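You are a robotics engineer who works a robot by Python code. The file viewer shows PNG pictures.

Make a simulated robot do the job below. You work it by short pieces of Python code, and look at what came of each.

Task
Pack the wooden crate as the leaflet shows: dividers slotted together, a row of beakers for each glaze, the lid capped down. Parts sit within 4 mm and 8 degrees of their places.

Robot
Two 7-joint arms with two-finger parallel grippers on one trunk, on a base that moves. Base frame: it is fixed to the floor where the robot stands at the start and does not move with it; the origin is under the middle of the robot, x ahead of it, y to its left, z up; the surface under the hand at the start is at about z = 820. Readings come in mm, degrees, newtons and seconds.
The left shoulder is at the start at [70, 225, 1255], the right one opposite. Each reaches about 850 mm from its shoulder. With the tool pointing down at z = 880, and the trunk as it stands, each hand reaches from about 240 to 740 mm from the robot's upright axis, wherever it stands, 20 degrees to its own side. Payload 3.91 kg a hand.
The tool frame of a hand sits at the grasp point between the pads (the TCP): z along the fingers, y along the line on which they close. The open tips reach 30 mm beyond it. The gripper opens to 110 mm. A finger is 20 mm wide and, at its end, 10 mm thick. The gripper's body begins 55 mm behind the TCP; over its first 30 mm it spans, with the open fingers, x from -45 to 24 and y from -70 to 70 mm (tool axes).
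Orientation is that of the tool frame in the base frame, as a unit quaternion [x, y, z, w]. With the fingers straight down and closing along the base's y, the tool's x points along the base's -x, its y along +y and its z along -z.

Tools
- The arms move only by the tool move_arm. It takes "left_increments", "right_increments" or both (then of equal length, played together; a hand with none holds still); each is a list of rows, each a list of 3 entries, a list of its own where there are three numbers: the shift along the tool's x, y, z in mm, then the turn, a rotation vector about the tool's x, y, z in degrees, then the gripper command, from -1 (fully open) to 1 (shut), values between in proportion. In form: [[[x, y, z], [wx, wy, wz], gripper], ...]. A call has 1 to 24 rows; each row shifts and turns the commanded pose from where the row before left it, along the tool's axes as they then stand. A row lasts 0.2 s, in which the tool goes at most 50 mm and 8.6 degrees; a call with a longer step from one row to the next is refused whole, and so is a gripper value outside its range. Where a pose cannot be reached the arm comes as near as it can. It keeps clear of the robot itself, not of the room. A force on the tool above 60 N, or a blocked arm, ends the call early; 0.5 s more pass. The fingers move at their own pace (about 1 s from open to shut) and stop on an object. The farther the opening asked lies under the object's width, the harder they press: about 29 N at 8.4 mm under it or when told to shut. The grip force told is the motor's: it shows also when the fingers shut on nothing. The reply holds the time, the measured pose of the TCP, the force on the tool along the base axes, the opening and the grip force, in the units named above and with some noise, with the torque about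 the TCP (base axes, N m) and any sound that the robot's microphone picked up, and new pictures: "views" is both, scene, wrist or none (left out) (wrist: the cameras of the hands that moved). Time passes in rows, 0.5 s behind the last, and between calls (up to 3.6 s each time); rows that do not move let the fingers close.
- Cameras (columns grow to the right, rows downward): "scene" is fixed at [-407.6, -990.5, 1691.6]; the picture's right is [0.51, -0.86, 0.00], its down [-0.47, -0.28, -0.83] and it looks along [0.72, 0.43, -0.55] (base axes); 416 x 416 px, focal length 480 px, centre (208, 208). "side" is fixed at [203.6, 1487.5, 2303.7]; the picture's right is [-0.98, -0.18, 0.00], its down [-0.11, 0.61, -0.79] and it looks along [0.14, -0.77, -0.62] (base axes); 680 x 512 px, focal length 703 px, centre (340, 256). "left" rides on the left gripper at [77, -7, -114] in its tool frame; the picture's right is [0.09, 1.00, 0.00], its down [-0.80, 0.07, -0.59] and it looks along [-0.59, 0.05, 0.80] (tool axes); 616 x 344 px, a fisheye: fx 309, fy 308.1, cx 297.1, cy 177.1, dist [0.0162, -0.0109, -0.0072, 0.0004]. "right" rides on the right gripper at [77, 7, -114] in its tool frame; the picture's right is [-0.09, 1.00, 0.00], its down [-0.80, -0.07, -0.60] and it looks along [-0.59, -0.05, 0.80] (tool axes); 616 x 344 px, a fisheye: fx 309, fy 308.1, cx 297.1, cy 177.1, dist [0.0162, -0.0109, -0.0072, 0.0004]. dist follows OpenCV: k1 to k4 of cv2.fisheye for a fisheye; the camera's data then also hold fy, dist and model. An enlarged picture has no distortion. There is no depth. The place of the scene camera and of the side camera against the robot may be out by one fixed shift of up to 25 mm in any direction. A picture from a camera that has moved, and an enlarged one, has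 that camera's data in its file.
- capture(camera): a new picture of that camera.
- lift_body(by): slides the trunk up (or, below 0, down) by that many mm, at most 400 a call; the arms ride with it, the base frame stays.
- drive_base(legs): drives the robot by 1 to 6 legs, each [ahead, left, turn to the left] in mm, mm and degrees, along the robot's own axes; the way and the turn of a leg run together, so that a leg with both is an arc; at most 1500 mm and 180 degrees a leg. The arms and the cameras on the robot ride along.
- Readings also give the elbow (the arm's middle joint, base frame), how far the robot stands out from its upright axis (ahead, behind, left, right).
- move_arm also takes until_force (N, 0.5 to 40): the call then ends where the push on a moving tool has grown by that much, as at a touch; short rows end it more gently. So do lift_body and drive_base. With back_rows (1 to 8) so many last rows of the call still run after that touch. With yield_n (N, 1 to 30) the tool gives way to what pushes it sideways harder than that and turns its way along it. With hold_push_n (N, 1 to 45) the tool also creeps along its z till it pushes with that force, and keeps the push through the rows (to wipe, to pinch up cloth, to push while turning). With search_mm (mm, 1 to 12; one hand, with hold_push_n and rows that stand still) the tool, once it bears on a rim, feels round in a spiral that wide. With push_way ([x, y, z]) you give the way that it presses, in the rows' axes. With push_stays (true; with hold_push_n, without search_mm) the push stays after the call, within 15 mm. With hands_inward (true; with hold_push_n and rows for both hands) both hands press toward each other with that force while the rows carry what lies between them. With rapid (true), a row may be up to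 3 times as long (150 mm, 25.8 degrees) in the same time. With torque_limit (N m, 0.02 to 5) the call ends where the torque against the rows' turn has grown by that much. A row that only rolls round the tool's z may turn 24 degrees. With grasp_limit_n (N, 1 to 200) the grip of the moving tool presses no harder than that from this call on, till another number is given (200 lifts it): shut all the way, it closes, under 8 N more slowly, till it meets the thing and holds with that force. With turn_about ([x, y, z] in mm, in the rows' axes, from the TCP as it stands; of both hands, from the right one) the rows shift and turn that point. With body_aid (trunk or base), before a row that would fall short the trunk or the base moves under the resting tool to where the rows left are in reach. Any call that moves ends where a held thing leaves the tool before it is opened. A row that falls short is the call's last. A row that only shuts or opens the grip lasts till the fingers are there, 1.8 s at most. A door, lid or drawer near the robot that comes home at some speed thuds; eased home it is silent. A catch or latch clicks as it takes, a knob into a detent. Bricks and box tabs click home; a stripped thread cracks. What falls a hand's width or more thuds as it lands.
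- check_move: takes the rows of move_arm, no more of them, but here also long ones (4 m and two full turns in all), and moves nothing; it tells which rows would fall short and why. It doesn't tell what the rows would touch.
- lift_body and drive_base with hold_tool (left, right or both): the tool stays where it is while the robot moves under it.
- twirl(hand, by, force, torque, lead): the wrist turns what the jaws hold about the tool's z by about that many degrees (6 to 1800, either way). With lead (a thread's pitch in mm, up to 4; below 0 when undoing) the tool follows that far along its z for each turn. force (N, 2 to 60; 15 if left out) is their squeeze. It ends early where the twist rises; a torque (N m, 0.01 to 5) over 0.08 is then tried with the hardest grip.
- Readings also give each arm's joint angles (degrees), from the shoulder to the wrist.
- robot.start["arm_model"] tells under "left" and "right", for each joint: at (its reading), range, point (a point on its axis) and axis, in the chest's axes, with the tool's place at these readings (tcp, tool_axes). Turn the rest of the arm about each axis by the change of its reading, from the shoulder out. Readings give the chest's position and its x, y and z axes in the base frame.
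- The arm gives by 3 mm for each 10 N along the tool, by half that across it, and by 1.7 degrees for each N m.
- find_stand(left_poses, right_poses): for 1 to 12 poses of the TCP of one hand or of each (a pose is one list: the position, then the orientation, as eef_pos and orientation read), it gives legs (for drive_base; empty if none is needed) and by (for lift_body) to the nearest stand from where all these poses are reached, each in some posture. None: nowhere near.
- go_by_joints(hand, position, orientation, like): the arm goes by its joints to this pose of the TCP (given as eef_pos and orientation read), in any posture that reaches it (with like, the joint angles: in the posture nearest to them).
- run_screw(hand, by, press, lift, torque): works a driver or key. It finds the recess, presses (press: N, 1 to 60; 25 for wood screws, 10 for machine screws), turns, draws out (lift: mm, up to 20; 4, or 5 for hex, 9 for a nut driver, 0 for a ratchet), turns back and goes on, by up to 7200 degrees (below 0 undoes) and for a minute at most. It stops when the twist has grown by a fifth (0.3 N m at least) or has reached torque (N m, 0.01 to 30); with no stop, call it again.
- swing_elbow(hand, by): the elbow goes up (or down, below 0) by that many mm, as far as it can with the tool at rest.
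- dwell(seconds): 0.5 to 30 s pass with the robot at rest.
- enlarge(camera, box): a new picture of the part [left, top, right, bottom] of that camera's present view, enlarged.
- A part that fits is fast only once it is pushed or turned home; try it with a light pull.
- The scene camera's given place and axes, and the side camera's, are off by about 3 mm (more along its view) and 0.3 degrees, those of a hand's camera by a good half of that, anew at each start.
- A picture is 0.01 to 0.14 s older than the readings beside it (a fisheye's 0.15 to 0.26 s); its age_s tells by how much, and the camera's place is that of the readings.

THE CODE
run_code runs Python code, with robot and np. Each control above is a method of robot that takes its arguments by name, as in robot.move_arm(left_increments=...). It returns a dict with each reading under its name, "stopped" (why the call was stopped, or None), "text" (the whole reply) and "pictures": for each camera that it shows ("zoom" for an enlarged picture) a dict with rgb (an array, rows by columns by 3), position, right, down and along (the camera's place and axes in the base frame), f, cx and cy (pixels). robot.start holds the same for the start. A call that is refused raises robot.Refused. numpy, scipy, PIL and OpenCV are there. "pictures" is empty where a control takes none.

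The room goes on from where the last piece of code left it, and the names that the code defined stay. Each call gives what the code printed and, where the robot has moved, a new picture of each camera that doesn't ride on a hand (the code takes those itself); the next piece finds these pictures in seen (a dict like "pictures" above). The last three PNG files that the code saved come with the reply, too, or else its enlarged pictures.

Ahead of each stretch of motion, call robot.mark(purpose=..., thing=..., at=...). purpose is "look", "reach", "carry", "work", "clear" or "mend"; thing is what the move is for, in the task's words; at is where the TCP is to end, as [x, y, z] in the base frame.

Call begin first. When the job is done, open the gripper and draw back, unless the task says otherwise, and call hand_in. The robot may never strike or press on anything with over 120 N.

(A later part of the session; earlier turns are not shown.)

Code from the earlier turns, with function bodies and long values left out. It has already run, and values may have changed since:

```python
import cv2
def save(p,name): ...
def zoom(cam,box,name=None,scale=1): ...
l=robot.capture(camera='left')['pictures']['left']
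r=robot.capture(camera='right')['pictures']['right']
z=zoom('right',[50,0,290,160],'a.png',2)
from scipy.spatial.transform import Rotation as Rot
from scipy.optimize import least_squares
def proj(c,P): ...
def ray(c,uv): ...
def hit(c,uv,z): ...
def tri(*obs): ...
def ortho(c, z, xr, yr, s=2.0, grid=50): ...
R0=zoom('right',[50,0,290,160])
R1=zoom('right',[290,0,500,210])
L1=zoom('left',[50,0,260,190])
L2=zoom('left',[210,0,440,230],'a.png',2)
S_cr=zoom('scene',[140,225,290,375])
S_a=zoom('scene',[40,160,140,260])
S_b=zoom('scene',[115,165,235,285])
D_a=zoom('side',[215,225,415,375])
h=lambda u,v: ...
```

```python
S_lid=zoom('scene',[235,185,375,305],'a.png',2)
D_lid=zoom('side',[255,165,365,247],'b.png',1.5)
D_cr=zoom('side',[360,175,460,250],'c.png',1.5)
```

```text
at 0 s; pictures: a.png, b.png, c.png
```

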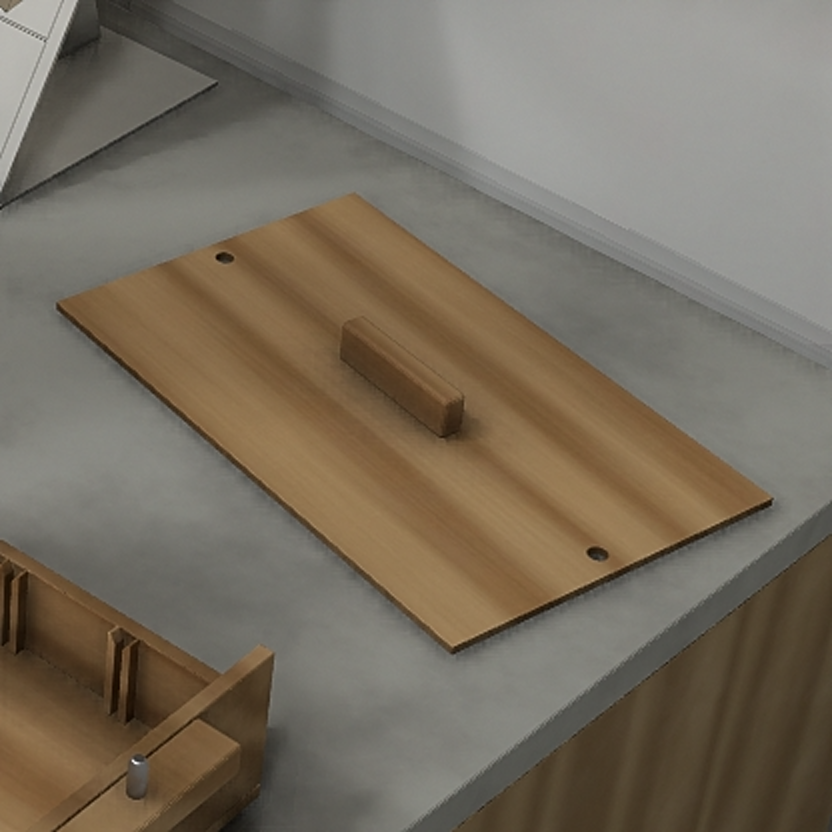

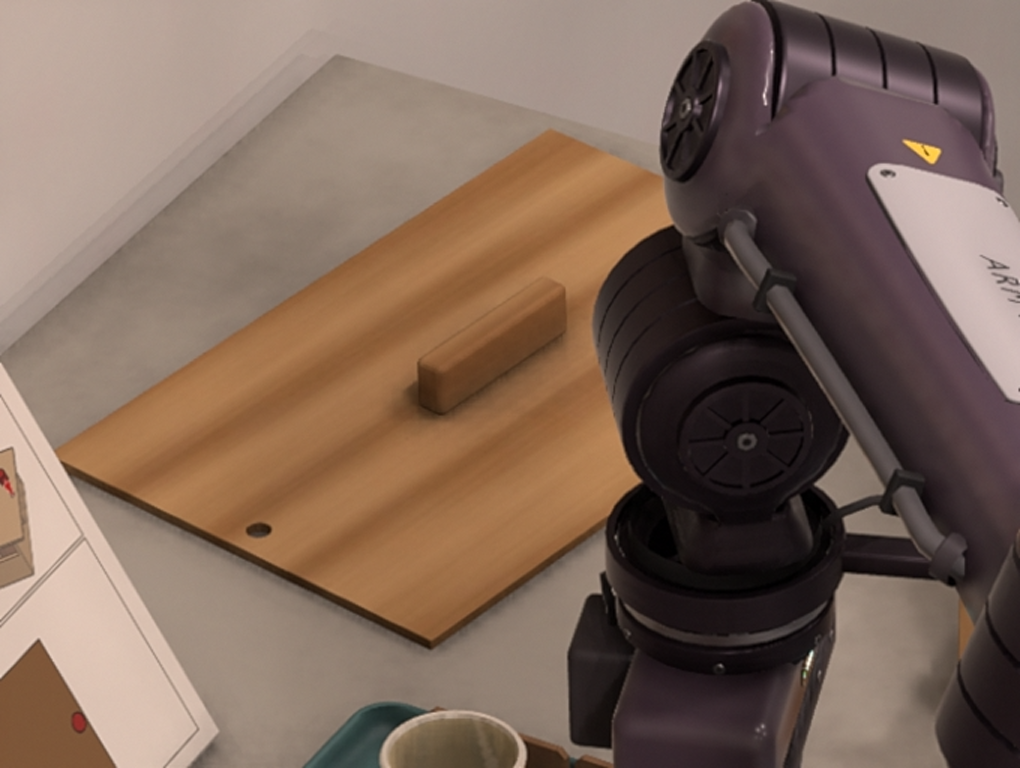

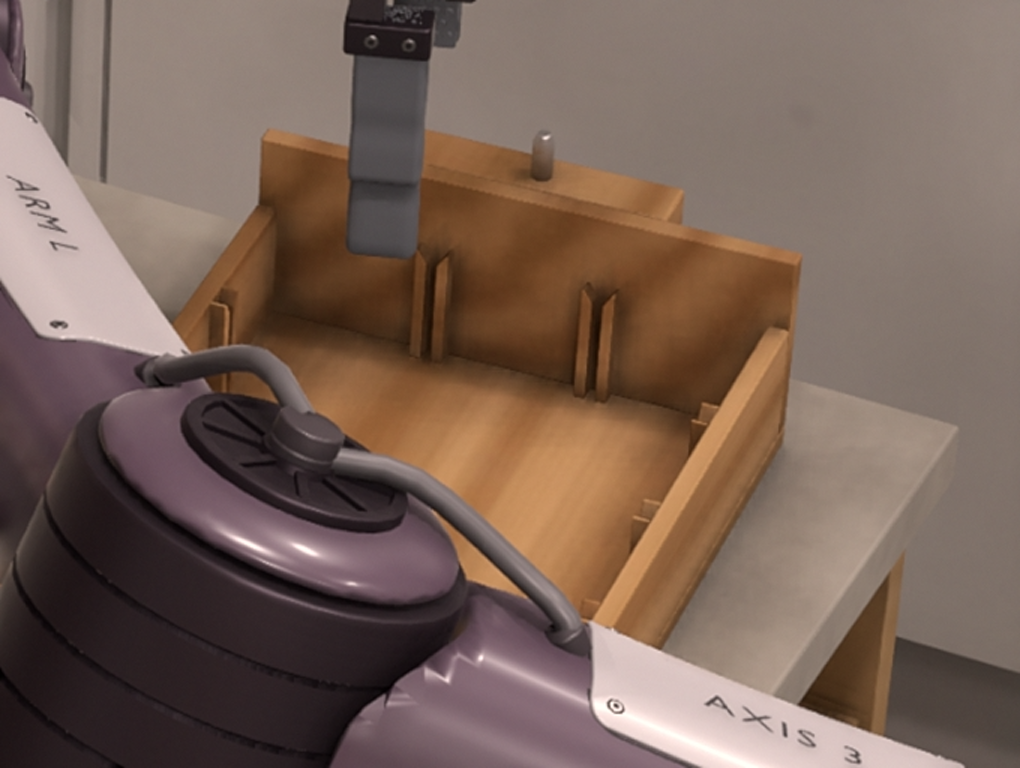

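```python
g=lambda u,v:((u+.5)/1.5-.5,(v+.5)/1.5-.5)
for c in (R0,R1): c['cam']='right'
for c in (L1,L2): c['cam']='left'
for c in (S_cr,S_a,S_b,S_lid): c['cam']='scene'
for c in (D_a,D_lid,D_cr): c['cam']='side'
pts={
'pinL':[(R0,h(1136,781)),(S_cr,h(190,128)),(S_b,h(410,577))],
'pinR':[(R0,h(232,645)),(S_cr,h(656,432)),(S_lid,h(139,759)),(D_cr,g(543,133))],
'NR':[(R0,h(163,248)),(S_cr,h(469,582)),(D_cr,g(801,253))],
'FR':[(R0,h(413,915)),(S_cr,h(783,331)),(S_lid,h(275,652)),(D_cr,g(268,128))],
'FL':[(R0,h(1096,1002)),(S_cr,h(354,77)),(S_b,h(619,512))],
'NL':[(R0,h(1136,423)),(S_cr,h(40,270)),(S_b,h(224,753))],
'cntNR':[(R0,h(181,7)),(D_cr,g(958,428))],
'lidNL':[(S_lid,h(56,302)),(D_lid,g(430,641)),(L1,h(214,1005))],
'lidNR':[(S_lid,h(453,648)),(R0,h(577,1067))],
'lidFR':[(S_lid,h(773,499)),(D_lid,g(552,129))],
'holeL':[(S_lid,h(225,258)),(D_lid,g(259,530)),(L1,h(165,1156))],
'Anear':[(R1,h(286,699)),(L1,h(243,264)),(S_b,h(253,530))],
'An1':[(R1,h(228,866)),(L1,h(283,508)),(S_b,h(364,475))],
'An3':[(R1,h(131,1148)),(L1,h(337,895)),(S_b,h(589,360))],
'Afar':[(L1,h(358,1033)),(S_b,h(689,313))],
'Bnear':[(R1,h(936,446)),(L1,h(955,19)),(S_a,h(422,608)),(D_a,(548,253))],
'Bn1':[(R1,h(817,648)),(L1,h(914,317)),(D_a,(490,232))],
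'Bn2':[(L1,h(877,568)),(S_a,h(711,477)),(S_b,h(73,363)),(R1,h(718,832))],
'Bn3':[(L1,h(846,771)),(S_b,h(190,310)),(D_a,(373,192))],
'cap1':[(L2,h(721,296)),(D_a,(414.5,385))],
'cap2':[(S_b,h(669,300)),(D_a,(256,89))],
's1n':[(L2,h(349,293)),(S_a,h(445,417)),(R1,h(1090,748)),(D_a,(429,297))],
's2n':[(L2,h(487,355)),(S_a,h(400,382)),(R1,h(1181,771)),(D_a,(412,320))],
's3n':[(L2,h(618,413)),(S_a,h(357,346)),(D_a,(394,343))],
's1f':[(L2,h(136,925)),(D_a,(253,234))],
's2f':[(L2,h(245,960)),(S_a,h(793,221)),(D_a,(234,255))],
's3f':[(L2,h(348,993)),(S_a,h(747,189)),(D_a,(215,277))],
}
def corr(c,d):
    # d: 3 shift (base), 3 rotvec in deg (base)
    o=dict(c); Rm=Rot.from_rotvec(np.radians(d[3:6])).as_matrix()
    o['position']=np.asarray(c['position'])+d[:3]
    for k in('right','down','along'): o[k]=Rm@np.asarray(c[k])
    return o
names=list(pts); cams=['scene','side','left','right']
P0=np.array([tri(*pts[n])[0] for n in names])
def unpack(x):
    sh=x[:3]; D={cams[i]:x[3+6*i:9+6*i].copy() for i in range(4)}
    return sh,D,x[27:].reshape(-1,3)
def res(x):
    sh,D,P=unpack(x); out=[sh/15]
    for k in cams:
        out.append(D[k][:3]/(2.5 if k in('scene','side') else 1.2)); out.append(D[k][3:]/(0.2 if k in('scene','side') else 0.12))
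    for k in('scene','side'): D[k][:3]+=sh
    for n,p in zip(names,P):
        for c,uv in pts[n]:
            out.append((proj(corr(c,D[c['cam']]),p)-uv)/0.9)
    return np.concatenate(out)
s=least_squares(res,np.r_[np.zeros(27),P0.ravel()],loss='soft_l1')
sh,D,P=unpack(s.x); np.set_printoptions(precision=2,suppress=True)
print(sh,D)
for k in('scene','side'): D[k][:3]+=sh
for n,p in zip(names,P): print(n,p,[np.round(proj(corr(c,D[c['cam']]),p)-uv,1).tolist() for c,uv in pts[n]])
PT=dict(zip(names,P)); D0=D
```

```text
[17.12  4.57  1.68] {'scene': array([-0.28, -0.64,  0.66,  0.19,  0.09,  0.11]), 'side': array([ 0.61,  0.78, -0.61,  0.04,  0.  , -0.09]), 'left': array([-2.04, -0.53,  1.35, -0.08,  0.03, -0.02]), 'right': array([ 1.61,  0.49, -1.38,  0.04, -0.11,  0.  ])}
pinL [ 409.06 -401.42  917.48] [[0.0, -0.1], [-0.1, 0.3], [0.2, -0.2]]
pinR [ 342.08 -677.15  916.69] [[0.1, 0.7], [0.2, -0.3], [-0.1, 0.2], [0.7, 0.2]]
NR [ 247.17 -643.39  899.1 ] [[0.3, -0.4], [0.4, -0.1], [-0.1, -0.2]]
FR [ 442.32 -690.75  898.91] [[-0.4, -0.7], [0.0, 0.0], [-0.3, -0.1], [-0.6, -0.0]]
FL [ 504.71 -434.78  898.61] [[0.2, -0.4], [1.1, -0.2], [-0.3, -0.2]]
NL [ 309.57 -387.31  898.63] [[0.2, -0.3], [0.4, -0.1], [0.1, 0.0]]
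cntNR [ 185.02 -665.08  816.64] [[0.1, 0.1], [0.3, -0.1]]
lidNL [ 711.51 -455.23  822.51] [[-0.0, 0.1], [0.2, 0.9], [-0.5, 1.5]]
lidNR [ 566.4  -729.52  821.22] [[-0.2, 0.3], [-0.1, 0.4]]
lidFR [ 741.39 -823.69  822.6 ] [[-0.2, 0.3], [-0.1, -0.2]]
holeL [ 793.34 -515.02  823.14] [[0.2, -0.0], [0.3, -0.4], [0.6, -0.0]]
Anear [ 456.66 -288.04  864.13] [[-0.5, 2.3], [0.4, -0.9], [-0.2, -0.2]]
An1 [ 511.83 -305.3   863.31] [[0.2, -0.1], [-0.1, 0.0], [0.2, 0.1]]
An3 [ 630.68 -342.8   864.4 ] [[0.4, -0.3], [-0.2, 0.4], [0.1, 0.4]]
Afar [ 687.31 -360.82  863.56] [[0.1, -0.2], [0.1, -0.3]]
Bnear [ 398.38 -112.04  864.34] [[-0.1, 0.1], [0.0, -0.3], [-0.0, -0.1], [-0.5, 0.1]]
Bn1 [ 453.71 -129.5   863.84] [[0.2, 0.5], [-0.4, -0.2], [-0.1, 1.7]]
Bn2 [ 512.81 -147.8   864.82] [[0.1, -0.1], [-0.6, -0.1], [-0.7, -0.1], [-1.9, 0.4]]
Bn3 [ 572.23 -167.18  865.02] [[-0.0, -0.4], [-0.3, 0.2], [-2.7, -0.5]]
cap1 [490.62  49.75 839.98] [[-0.0, 0.0], [0.1, 0.0]]
cap2 [ 721.25 -330.09  840.57] [[-0.1, 0.1], [-0.1, -0.1]]
s1n [493.33 -36.32 864.17] [[-0.2, 0.4], [-0.3, 0.4], [0.2, -0.2], [0.1, -0.1]]
s2n [503.28  -4.87 864.12] [[-0.1, 0.3], [-0.1, 0.1], [0.2, -1.1], [-0.5, -0.3]]
s3n [512.93  26.42 864.47] [[0.0, 0.2], [-0.4, 0.5], [-0.0, -0.3]]
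s1f [665.95 -90.68 864.07] [[0.0, -0.0], [-0.0, -0.0]]
s2f [675.6  -59.08 864.12] [[0.1, -0.2], [0.6, -0.9], [0.4, 0.5]]
s3f [685.18 -27.94 864.34] [[0.4, 0.0], [0.8, -0.2], [0.6, 0.0]]
at 0 s; pictures: none, as the robot has not moved
```

```python
from scipy.ndimage import map_coordinates, gaussian_filter1d
def C(c): return corr(c,D0[c['cam']])
D_b=zoom('side',[225,270,325,350]);D_b['cam']='side'
D_c=zoom('side',[260,230,360,305]);D_c['cam']='side'
D_d=zoom('side',[300,255,400,345]);D_d['cam']='side'
S_c=zoom('scene',[115,150,205,240]);S_c['cam']='scene'
bk0={ # rim centres in D_a
'b1':(107,261),'b2':(186,210),'b3':(473,297),'b4':None,
'c1':(208,124),'c2':(302,75),'c3':(460,138),'c4':(272,329),
'w1':(314,191),'w2':(399,218),'w3':(544,192),'w4':(563,131)}
ZR=893
BK={k:(hit(C(D_a),v,ZR) if v else hit(C(S_b),h(373,337),ZR)) for k,v in bk0.items()}
def white(c):
    im=c['rgb'].astype(float); return im.min(2)
def ring_obs(c,P,r,w=4.0):
    th=np.linspace(0,2*np.pi,48,endpoint=False); W=white(c); out=[]
    ds=np.linspace(-w,w,41)
    for t in th:
        e=np.array([np.cos(t),np.sin(t),0]); uv=proj(c,P+np.outer(r+ds,e))
        if uv.min()<1 or uv[:,0].max()>W.shape[1]-2 or uv[:,1].max()>W.shape[0]-2: continue
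        v=map_coordinates(W,[uv[:,1],uv[:,0]],order=1)
        i=v.argmax(); lo=max(v[:i+1].min(),v[i:].min())
        if v[i]<135 or v[i]-lo<25: continue
        m=np.clip(v-(lo+v[i])/2,0,None); d=(m*ds).sum()/m.sum()
        out.append(proj(c,P+(r+d)*e))
    return np.array(out)
def fit_rim(P,views,r=22.5,fixz=None,fixr=None,ws=(5,4,3)):
    x=np.r_[P,r]
    for w in ws:
        obs=[(c,ring_obs(c,x[:3],x[3],w)) for c in views]; obs=[(c,o) for c,o in obs if len(o)>=14]
        dirs=[(np.asarray(c['position']),np.array([ray(c,u) for u in o])) for c,o in obs]
        def f(x):
            out=[]
            for p,d in dirs:
                q=p+d*((x[2]-p[2])/d[:,2])[:,None]; out.append(np.hypot(q[:,0]-x[0],q[:,1]-x[1])-x[3])
            if fixz is not None: out.append([(x[2]-fixz)*30])
            if fixr is not None: out.append([(x[3]-fixr)*30])
            return np.concatenate(out)
        s=least_squares(f,x,loss='cauchy',f_scale=0.5); x=s.x
    return x,[(c.get('cam'),len(o)) for c,o in obs],np.median(np.abs(s.fun))
views=[C(c) for c in (D_b,D_c,D_d,S_a,S_b,S_c,L1,L2,R1)]
for k in BK:
    x,n,e=fit_rim(BK[k],views); print(k,BK[k],x,round(e,2),n); BK[k]=x[:3]
```

```text
b1 [775.21  -0.93 893.  ] [775.21  -1.07 892.98  24.58] 0.26 [('side', 48), ('scene', 14), ('scene', 35)]
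b2 [724.23 -79.92 893.  ] [724.17 -81.93 892.68  24.51] 0.23 [('side', 46), ('side', 40), ('scene', 38), ('scene', 38), ('left', 14)]
b3 [450.49 -12.2  893.  ] [449.83 -13.44 892.29  24.51] 0.21 [('side', 48), ('scene', 45), ('left', 30)]
b4 [ 563.58 -275.45  893.  ] [ 566.72 -272.93  892.27   24.46] 0.16 [('scene', 45), ('scene', 47), ('left', 45), ('right', 48)]
c1 [ 735.39 -204.08  893.  ] [ 737.35 -207.81  892.6    24.66] 0.18 [('side', 48), ('scene', 28), ('scene', 31)]
c2 [ 664.54 -293.95  893.  ] [ 665.3  -299.64  892.47   24.58] 0.19 [('side', 48), ('scene', 46), ('scene', 41), ('left', 48)]
c3 [ 497.81 -225.55  893.  ] [ 498.   -229.09  892.19   24.57] 0.24 [('side', 48), ('side', 48), ('scene', 16), ('scene', 45), ('scene', 44), ('left', 47), ('right', 27)]
c4 [612.61  57.61 893.  ] [612.4   58.64 892.37  24.51] 0.23 [('side', 48), ('side', 32), ('scene', 32), ('left', 48)]
w1 [ 616.1  -126.32  893.  ] [ 616.56 -129.31  892.29   24.68] 0.18 [('side', 28), ('side', 18), ('side', 43), ('scene', 22), ('scene', 15)]
w2 [ 532.85 -103.2   893.  ] [ 533.1  -106.11  892.22   24.4 ] 0.22 [('side', 48), ('side', 48), ('scene', 44), ('scene', 28), ('scene', 28), ('left', 48), ('left', 25), ('right', 32)]
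w3 [ 409.5 -162.1  893. ] [ 409.21 -166.72  891.95   24.54] 0.27 [('side', 48), ('scene', 48), ('left', 27), ('right', 48)]
w4 [ 404.21 -253.03  893.  ] [ 404.43 -258.58  891.87   24.45] 0.23 [('side', 28), ('scene', 40), ('scene', 47), ('scene', 23), ('left', 18), ('right', 48)]
at 0 s; pictures: 029_zoom.png, 030_zoom.png, 031_zoom.png
```

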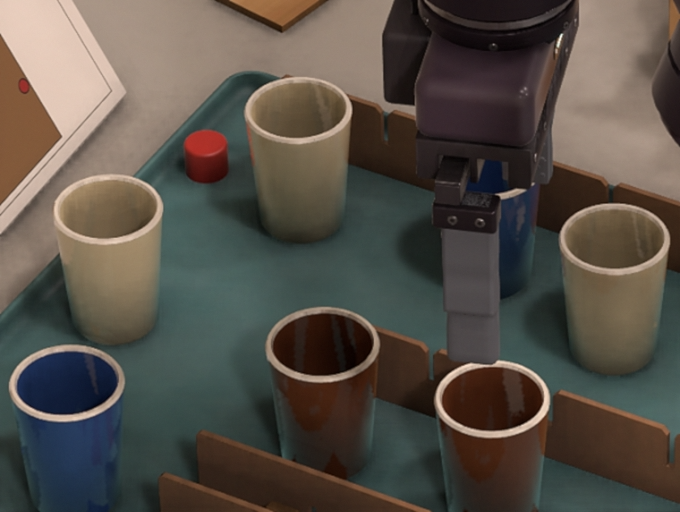

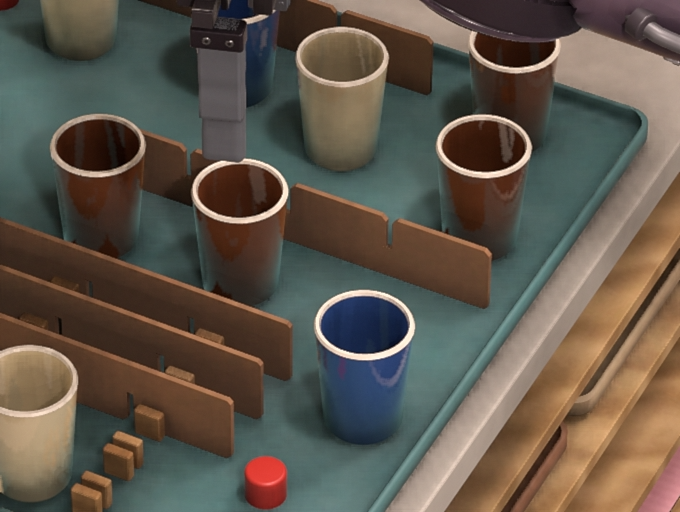

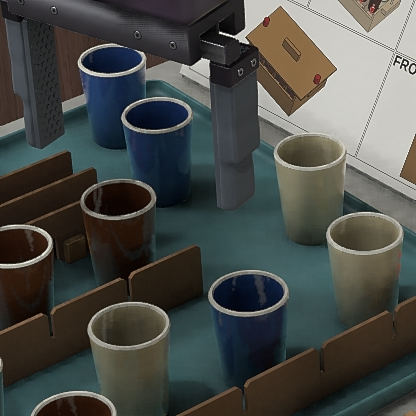

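```python
S_g1=zoom('scene',[155,245,225,315],'a.png',2.5);S_g1['cam']='scene'
S_g2=zoom('scene',[205,250,275,320],'b.png',2.5);S_g2['cam']='scene'
R_g=zoom('right',[70,10,150,100],'c.png',2);R_g['cam']='right'
```

```text
at 0 s; pictures: a.png, b.png, c.png
```

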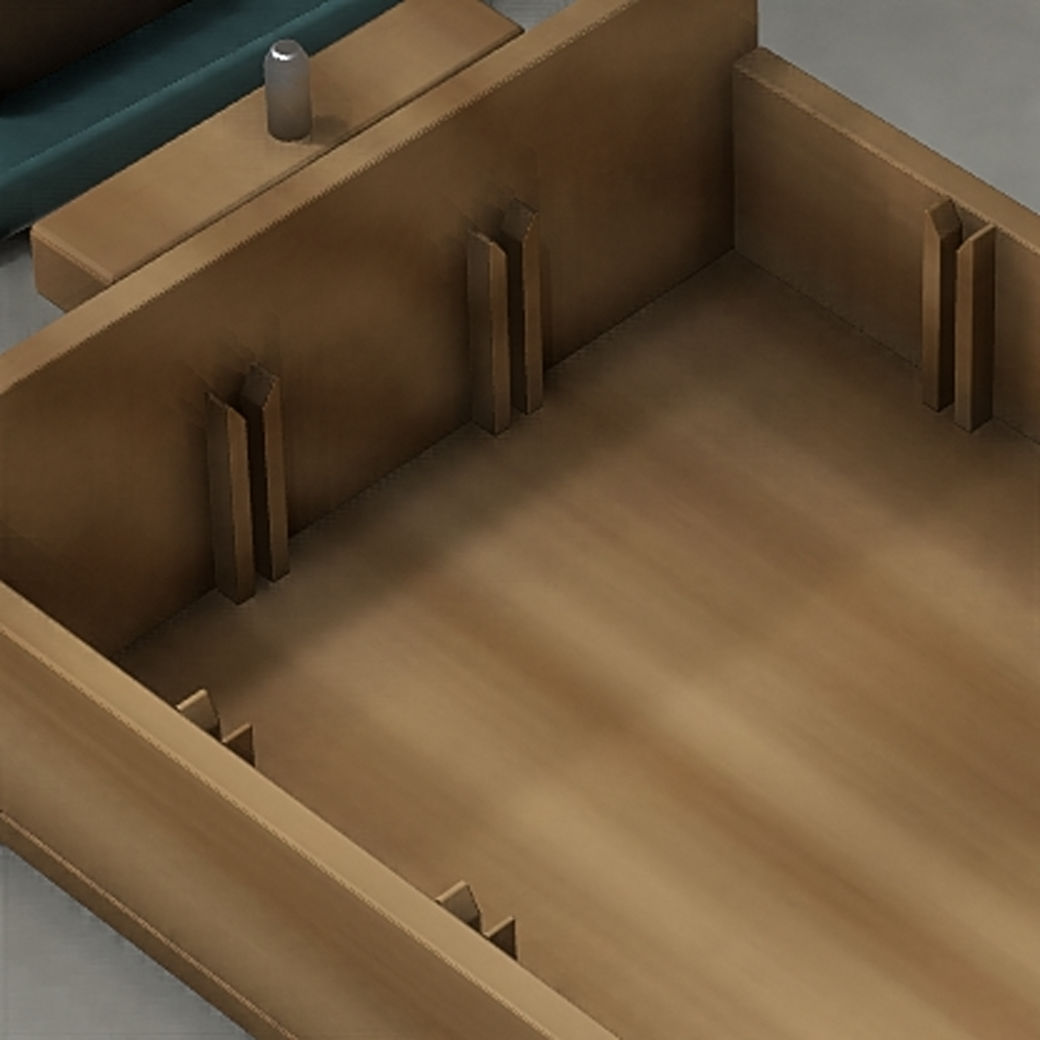

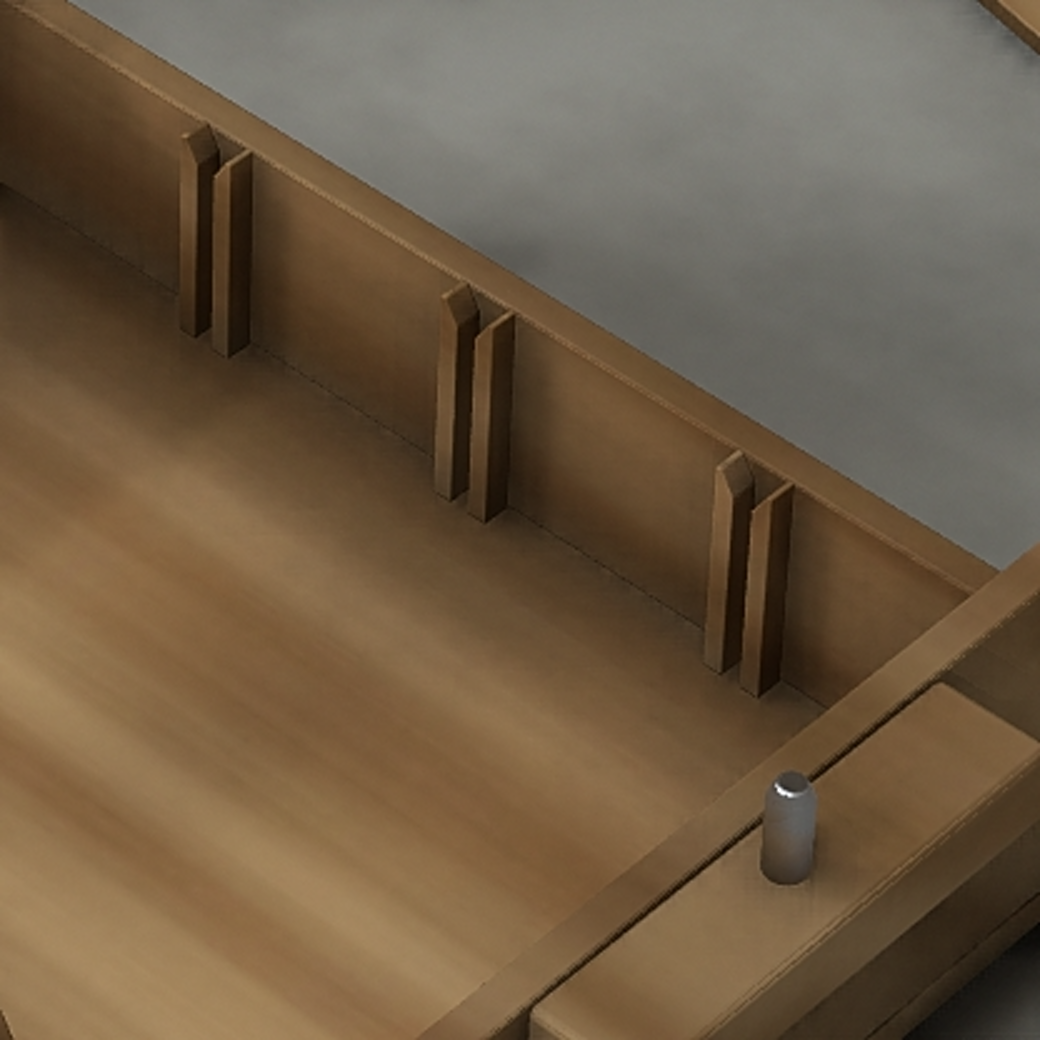

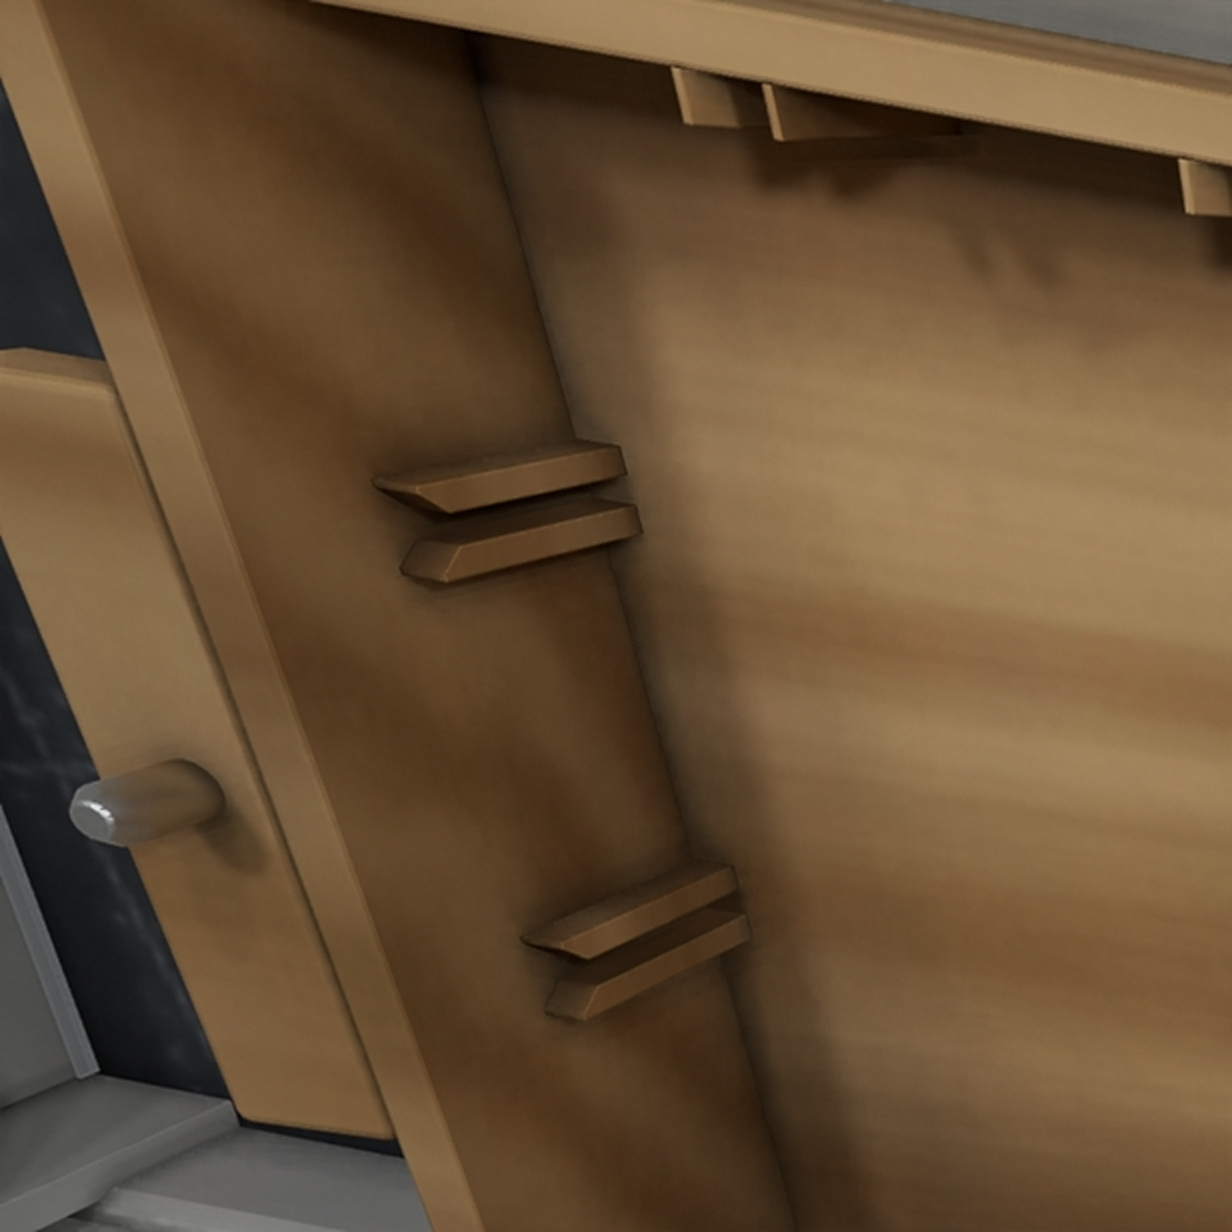

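```python
CR=np.array([375.8,-539.15,0]); CA=-13.67
def Rz(a): return Rot.from_euler('z',a,degrees=True).as_matrix()
def loc(P): return (np.asarray(P)-CR)@Rz(CA)
def glo(p): return np.asarray(p,float)@Rz(CA).T+CR
def hitplane(c,uv,P0,n):
    d=ray(c,uv);p=np.asarray(c['position']); return p+d*((P0-p)@n)/(d@n)
k25=lambda u,v:((u+.5)/2.5-.5,(v+.5)/2.5-.5)
for n in ['pinL','pinR','NR','FR','FL','NL']: print(n,loc(PT[n]))
t=lambda *o:(lambda r:(loc(r[0]),r[1]))(tri(*[(C(c),u) for c,u in o]))
print('far wall rib tips (wall end)')
print(t((S_g2,k25(251,151)),(R0,h(952,931))))
print('floor corner FL',loc(hit(C(S_g1),k25(735,250),823)), loc(hit(C(S_g1),k25(735,250),824)))
print('floor corner NR',t((R0,h(396,314)),(D_cr,g(735,425))))
print('floor corner FR',t((R0,h(527,827)),(D_cr,g(274,314))))
print('side wall top inner FR',t((R0,h(481,869)),(D_cr,g(273,210))))
print('side wall top inner NR',t((R0,h(284,291)),(D_cr,g(768,330))))
print('inner top NR',t((R0,h(188,251)),(D_cr,g(798,266))))
print('inner top FR',t((R0,h(432,917)),(D_cr,g(261,139))))
for nm,a,b in [('rib bottom',(621,447),(608,402)),('rib bottom',(627,474),(597,400)),('rib bottom',(635,507),(585,398)),('rib bottom',(641,534),(574,396)),
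   ('rib bottom',(733,869),(441,362)),('rib bottom',(750,937),(410,355)),('tip',(373,482),(616,290)),('tip',(401,570),(587,282)),('tip',(523,939),(449,253)),('tip',(545,1014),(420,249))]:
    print(nm,t((R_g,h(*a)),(D_cr,g(*b))))
for uv in [(180,330),(195,338),(212,350),(229,358),(434,492),(451,501),(469,512),(486,523),(703,665),(722,675),(741,687),(759,698)]:
    print(loc(hit(C(S_g2),k25(*uv),823.5)))
for uv in [(238,604),(255,596),(274,582),(290,573),(496,435),(510,427),(528,415),(543,406)]:
    print(loc(hit(C(S_g1),k25(*uv),823.5)))
```

```text
pinL [ -0.23 141.69 917.48]
pinR [  -0.16 -142.06  916.69]
NR [-100.35 -131.68  899.1 ]
FR [ 100.46 -131.58  898.91]
FL [100.6  131.88 898.61]
NL [-100.23  131.89  898.63]
far wall rib tips (wall end)
(array([ 99.24,  64.61, 861.55]), array([1.27, 1.27]))
floor corner FL [ 95.49 126.49 823.  ] [ 94.65 125.64 824.  ]
floor corner NR (array([ -87.23, -120.09,  828.94]), array([1.34, 1.34]))
floor corner FR (array([  94.92, -129.92,  821.41]), array([1.36, 1.36]))
side wall top inner FR (array([  91.9 , -118.85,  873.16]), array([0.36, 0.36]))
side wall top inner NR (array([ -92.55, -127.07,  866.91]), array([0.03, 0.03]))
inner top NR (array([-100.39, -128.71,  895.21]), array([0.2, 0.2]))
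inner top FR (array([ 100.31, -124.22,  898.87]), array([0.45, 0.45]))
rib bottom (array([ -38.06, -118.33,  826.14]), array([0.75, 0.75]))
rib bottom (array([ -33.98, -118.9 ,  825.48]), array([0.54, 0.54]))
rib bottom (array([ -29.2 , -119.64,  824.55]), array([0.58, 0.58]))
rib bottom (array([ -25.03, -120.28,  823.82]), array([0.41, 0.41]))
rib bottom (array([  25.52, -118.71,  825.74]), array([0.58, 0.58]))
rib bottom (array([  37.48, -119.47,  824.94]), array([0.37, 0.37]))
tip (array([ -36.18, -126.14,  869.13]), array([0.14, 0.14]))
tip (array([ -25.26, -125.73,  869.86]), array([0.04, 0.04]))
tip (array([  27.66, -127.68,  866.85]), array([0.11, 0.11]))
tip (array([  39.93, -129.82,  864.3 ]), array([0.7, 0.7]))
[ 88.05  70.1  823.5 ]
[ 88.37  66.59 823.5 ]
[ 88.14  62.07 823.5 ]
[ 88.72  58.32 823.5 ]
[ 88.15   7.29 823.5 ]
[ 88.52   3.53 823.5 ]
[ 88.62  -0.69 823.5 ]
[ 88.6   -4.77 823.5 ]
[ 87.99 -55.74 823.5 ]
[ 88.4 -59.7 823.5]
[ 88.43 -63.96 823.5 ]
[ 88.53 -67.92 823.5 ]
[-36.09 120.3  823.5 ]
[-32.58 119.69 823.5 ]
[-27.76 119.98 823.5 ]
[-24.17 119.69 823.5 ]
[ 27.16 120.24 823.5 ]
[ 30.48 120.01 823.5 ]
[ 35.08 120.04 823.5 ]
[ 38.74 119.87 823.5 ]
at 0 s; pictures: none, as the robot has not moved
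```

```python
AM=robot.start['arm_model']
def fk(hand,q,full=False):
    m=AM[hand]; Rm=np.eye(3); t=np.zeros(3); pts_=[];axs=[]
    for i in range(7):
        a=np.array(m['axis'][i]); a/=np.linalg.norm(a); p=np.array(m['point'][i])
        pts_.append(Rm@p+t); axs.append(Rm@a)
        Ri=Rot.from_rotvec(a*np.radians(q[i]-m['at'][i])).as_matrix()
        t=t+Rm@(p-Ri@p); Rm=Rm@Ri
    P=Rm@np.array(m['tcp'])+t; T=Rm@np.array(m['tool_axes']).T
    return (P,T,np.array(pts_),np.array(axs)) if full else (P,T)
RD=np.diag([-1.,1,-1])
def down(yaw): return Rz(yaw)@RD
def ik(hand,P,T,q0,it=60,mg=2):
    rg=np.array(AM[hand]['range']); q=np.array(q0,float)
    for i in range(it):
        p,Tt,ps,ax=fk(hand,q,True)
        e=np.r_[P-p,200*Rot.from_matrix(T@Tt.T).as_rotvec()]
        if np.linalg.norm(e)<0.3: break
        J=np.vstack([np.cross(ax,p-ps).T,200*ax.T]); free=np.ones(7,bool)
        for k in range(3):
            Jf=J*free; dq=np.degrees(Jf.T@np.linalg.solve(Jf@Jf.T+100*np.eye(6),e))
            bad=((q<=rg[:,0]+mg+1e-6)&(dq<0))|((q>=rg[:,1]-mg-1e-6)&(dq>0))
            if not bad.any(): break
            free&=~bad
        dq*=min(1,15/max(1e-9,np.abs(dq).max())); q=np.clip(q+dq,rg[:,0]+mg,rg[:,1]-mg)
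    return q,np.linalg.norm(e)
qR=np.array(robot.start['right_joint angles'])
def test(stand,P,yaw,dz=0,hand='right',q0=None):
    x,y,hd=stand; Pc=Rz(-hd)@(np.array(P,float)-[x,y,1254+dz])-[3.5,0,0]
    return ik(hand,Pc,down(yaw-hd),qR if q0 is None else q0)
tg={'A':([590,-330,874],-17.5),'B':([485,-139,874],-17.5),'s3':([599,0,874],-17.5),
'longP+':(glo([31.5,0,876]),CA+90),'longP-':(glo([31.5,0,876]),CA-90),'shortP':(glo([0,-63,876]),CA),
'b1':([775,-1,905],0),'b1+':([775,-1,905],76),'b1-':([775,-1,905],-104),'c4':([612,59,905],0),'w4':([404,-258,905],0),'w4up':([404,-258,1000],0),'w3up':([409,-167,1000],0),
'cellFR+':(glo([63,-94.5,907]),CA+90),'cellFR-':(glo([63,-94.5,907]),CA-90),'cellNL+':(glo([-63,94.5,1000]),CA+90),'cellNL-':(glo([-63,94.5,1000]),CA-90),
'lid+':([726.5,-639.5,860],62),'lid-':([726.5,-639.5,860],-118),'cap1':([490,50,855],0),'cap2':([721,-330,855],0),'pinL':([409,-401,990],0)}
def uv2xy(u,v): return (Rz(-17)@[u,v,0])[:2]
for (u,v,hd) in [(80,50,10),(80,-30,25),(80,20,25)]:
    st=(*uv2xy(u,v),hd); print('stand',np.round(st), 'shoulder',Rz(hd)@[70,-225,0]+[st[0],st[1],0])
    for k,(P,yaw) in tg.items():
        q,e=test(st,P,yaw); print('  ',k,np.round(q),round(e,1))
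zoom('scene',[125,125,185,200],'a.png',2.5)
zoom('side',[320,340,600,512],'b.png',1.5)
zoom('side',[380,150,430,205],'c.png',1.5)
```

```text
stand [91. 24. 10.] shoulder [ 199.13 -185.      0.  ]
   A [-58. 121.  19.  96. -47.  12. 148.] 0.2
   B [-64. 125.  31. 123. -46.  -4. 170.] 32.0
   s3 [-64. 145.  36. 107. -34.  10. 170.] 97.5
   longP+ [ 21. 112. -73.  97. -39.  15.  20.] 0.1
   longP- [ 122.  122. -123.   87.  -82.  -14.  170.] 13.5
   shortP [ 36. 114. -89.  90. -40.  19.  99.] 0.0
   b1 [-64. 145.  38.  91. -31.  14. 160.] 131.0
   b1+ [-64. 145.  38.  91. -31.  14.  84.] 131.1
   b1- [-64. 145.  55.  70. -79.  32. 170.] 321.7
   c4 [-64. 145.  44. 109. -37.   8. 170.] 102.5
   w4 [  4.  99. -32. 137. -64. -13. 141.] 0.0
   w4up [ 36. 102. -39. 142. -82.   6. 145.] 10.6
   w3up [-62. 110.  61. 142. -82.   7. 170.] 15.9
   cellFR+ [ 17. 108. -68.  75. -45.  29.   7.] 0.2
   cellFR- [ 71. 104. -98.  68. -68.  13. 170.] 0.0
   cellNL+ [ 44. 139. -73. 133. -56.  13.  27.] 0.0
   cellNL- [ 91. 145. -92. 125. -82.   6. 170.] 71.2
   lid+ [-64. 122.  -3.  53. -23.  44.  55.] 113.7
   lid- [-64. 104.  30.  47. -48.  28. 170.] 172.6
   cap1 [-64. 145.  36. 123. -29.  -1. 170.] 105.3
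   cap2 [-64. 145.   2.  78. -16.  28. 150.] 39.1
   pinL [ 37. 125. -59. 129. -61.  11. 115.] 0.0
stand [ 68. -52.  25.] shoulder [ 226.26 -226.41    0.  ]
   A [ -4.  84. -13. 100. -74.  -9. 142.] 0.0
   B [-64. 107.  32. 127. -49. -10. 170.] 46.0
   s3 [-64. 145.  33.  98. -40.  18. 170.] 103.3
   longP+ [ 37. 125. -99. 109. -31.  11.  26.] 0.1
   longP- [ 113.  145. -112.   99.  -82.  -17.  170.] 25.3
   shortP [  53.  130. -111.  102.  -37.   13.  102.] 0.1
   b1 [-64. 145.  31.  84. -32.  19. 168.] 92.8
   b1+ [-64. 145.  31.  84. -32.  19.  92.] 92.8
   b1- [-64. 140.  50.  40. -82.  39. 170.] 350.1
   c4 [-64. 145.  41. 101. -40.  14. 170.] 81.9
   w4 [ 115.  108. -136.  142.  -82.  -22.  150.] 0.4
   w4up [ 51. 105. -56. 142. -82.  10. 155.] 36.4
   w3up [-53.  98.  51. 142. -82.   8. 170.] 38.1
   cellFR+ [  41.  124. -100.   90.  -36.   25.   15.] 0.0
   cellFR- [  95.  130. -106.   81.  -78.   -2.  170.] 0.1
   cellNL+ [ 73. 145. -85. 142. -82.   4.  36.] 23.5
   cellNL- [ 77. 145. -93. 117. -82.  20. 170.] 105.8
   lid+ [-64. 111. -11.  48. -14.  46.  65.] 58.1
   lid- [ 47.  59.  39.   4.  -0. -73.  79.] 27.6
   cap1 [-64. 145.  32. 117. -27.   3. 170.] 105.0
   cap2 [-64. 134.   1.  76. -23.  31. 151.] 9.0
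   pinL [ 48. 138. -74. 139. -58.   9. 122.] 0.0
stand [82. -4. 25.] shoulder [ 240.88 -178.6     0.  ]
   A [ 10.  98. -41. 102. -58.   2. 142.] 0.1
   B [-64.  99.  33. 129. -58. -14. 170.] 23.7
   s3 [-64. 132.  33. 106. -40.  10. 170.] 81.1
   longP+ [  41.  125. -104.  101.  -30.   16.   20.] 0.0
   longP- [ 109.  141. -110.   92.  -82.  -14.  170.] 5.4
   shortP [  57.  129. -115.   92.  -38.   18.   95.] 0.0
   b1 [-64. 145.  29.  83. -35.  22. 166.] 64.5
   b1+ [-64. 145.  29.  83. -35.  22.  90.] 64.5
   b1- [-64. 140.  50.  42. -82.  38. 170.] 318.0
   c4 [-64. 145.  39. 101. -43.  15. 170.] 54.6
   w4 [ 101.  122. -122.  142.  -80.  -21.  135.] 0.2
   w4up [ 70. 119. -76. 142. -82.  10. 139.] 35.6
   w3up [-14. 100.   9. 142. -82.  11. 169.] 45.0
   cellFR+ [  43.  121. -105.   80.  -35.   31.   10.] 0.0
   cellFR- [  76.  124. -108.   73.  -63.   16.  170.] 0.0
   cellNL+ [ 71. 145. -87. 129. -82.   7.  23.] 35.0
   cellNL- [ 73. 145. -93. 112. -82.  20. 170.] 84.5
   lid+ [-64. 110. -19.  46.  -6.  49.  67.] 71.0
   lid- [ 30.  56.  55.  19.   1. -78.  74.] 54.7
   cap1 [-64. 143.  28. 120. -28.   0. 170.] 84.5
   cap2 [-64. 127.   3.  74. -27.  30. 142.] 0.2
   pinL [ 51. 143. -81. 134. -58.  11. 111.] 0.1
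at 0 s; pictures: a.png, b.png, c.png
```

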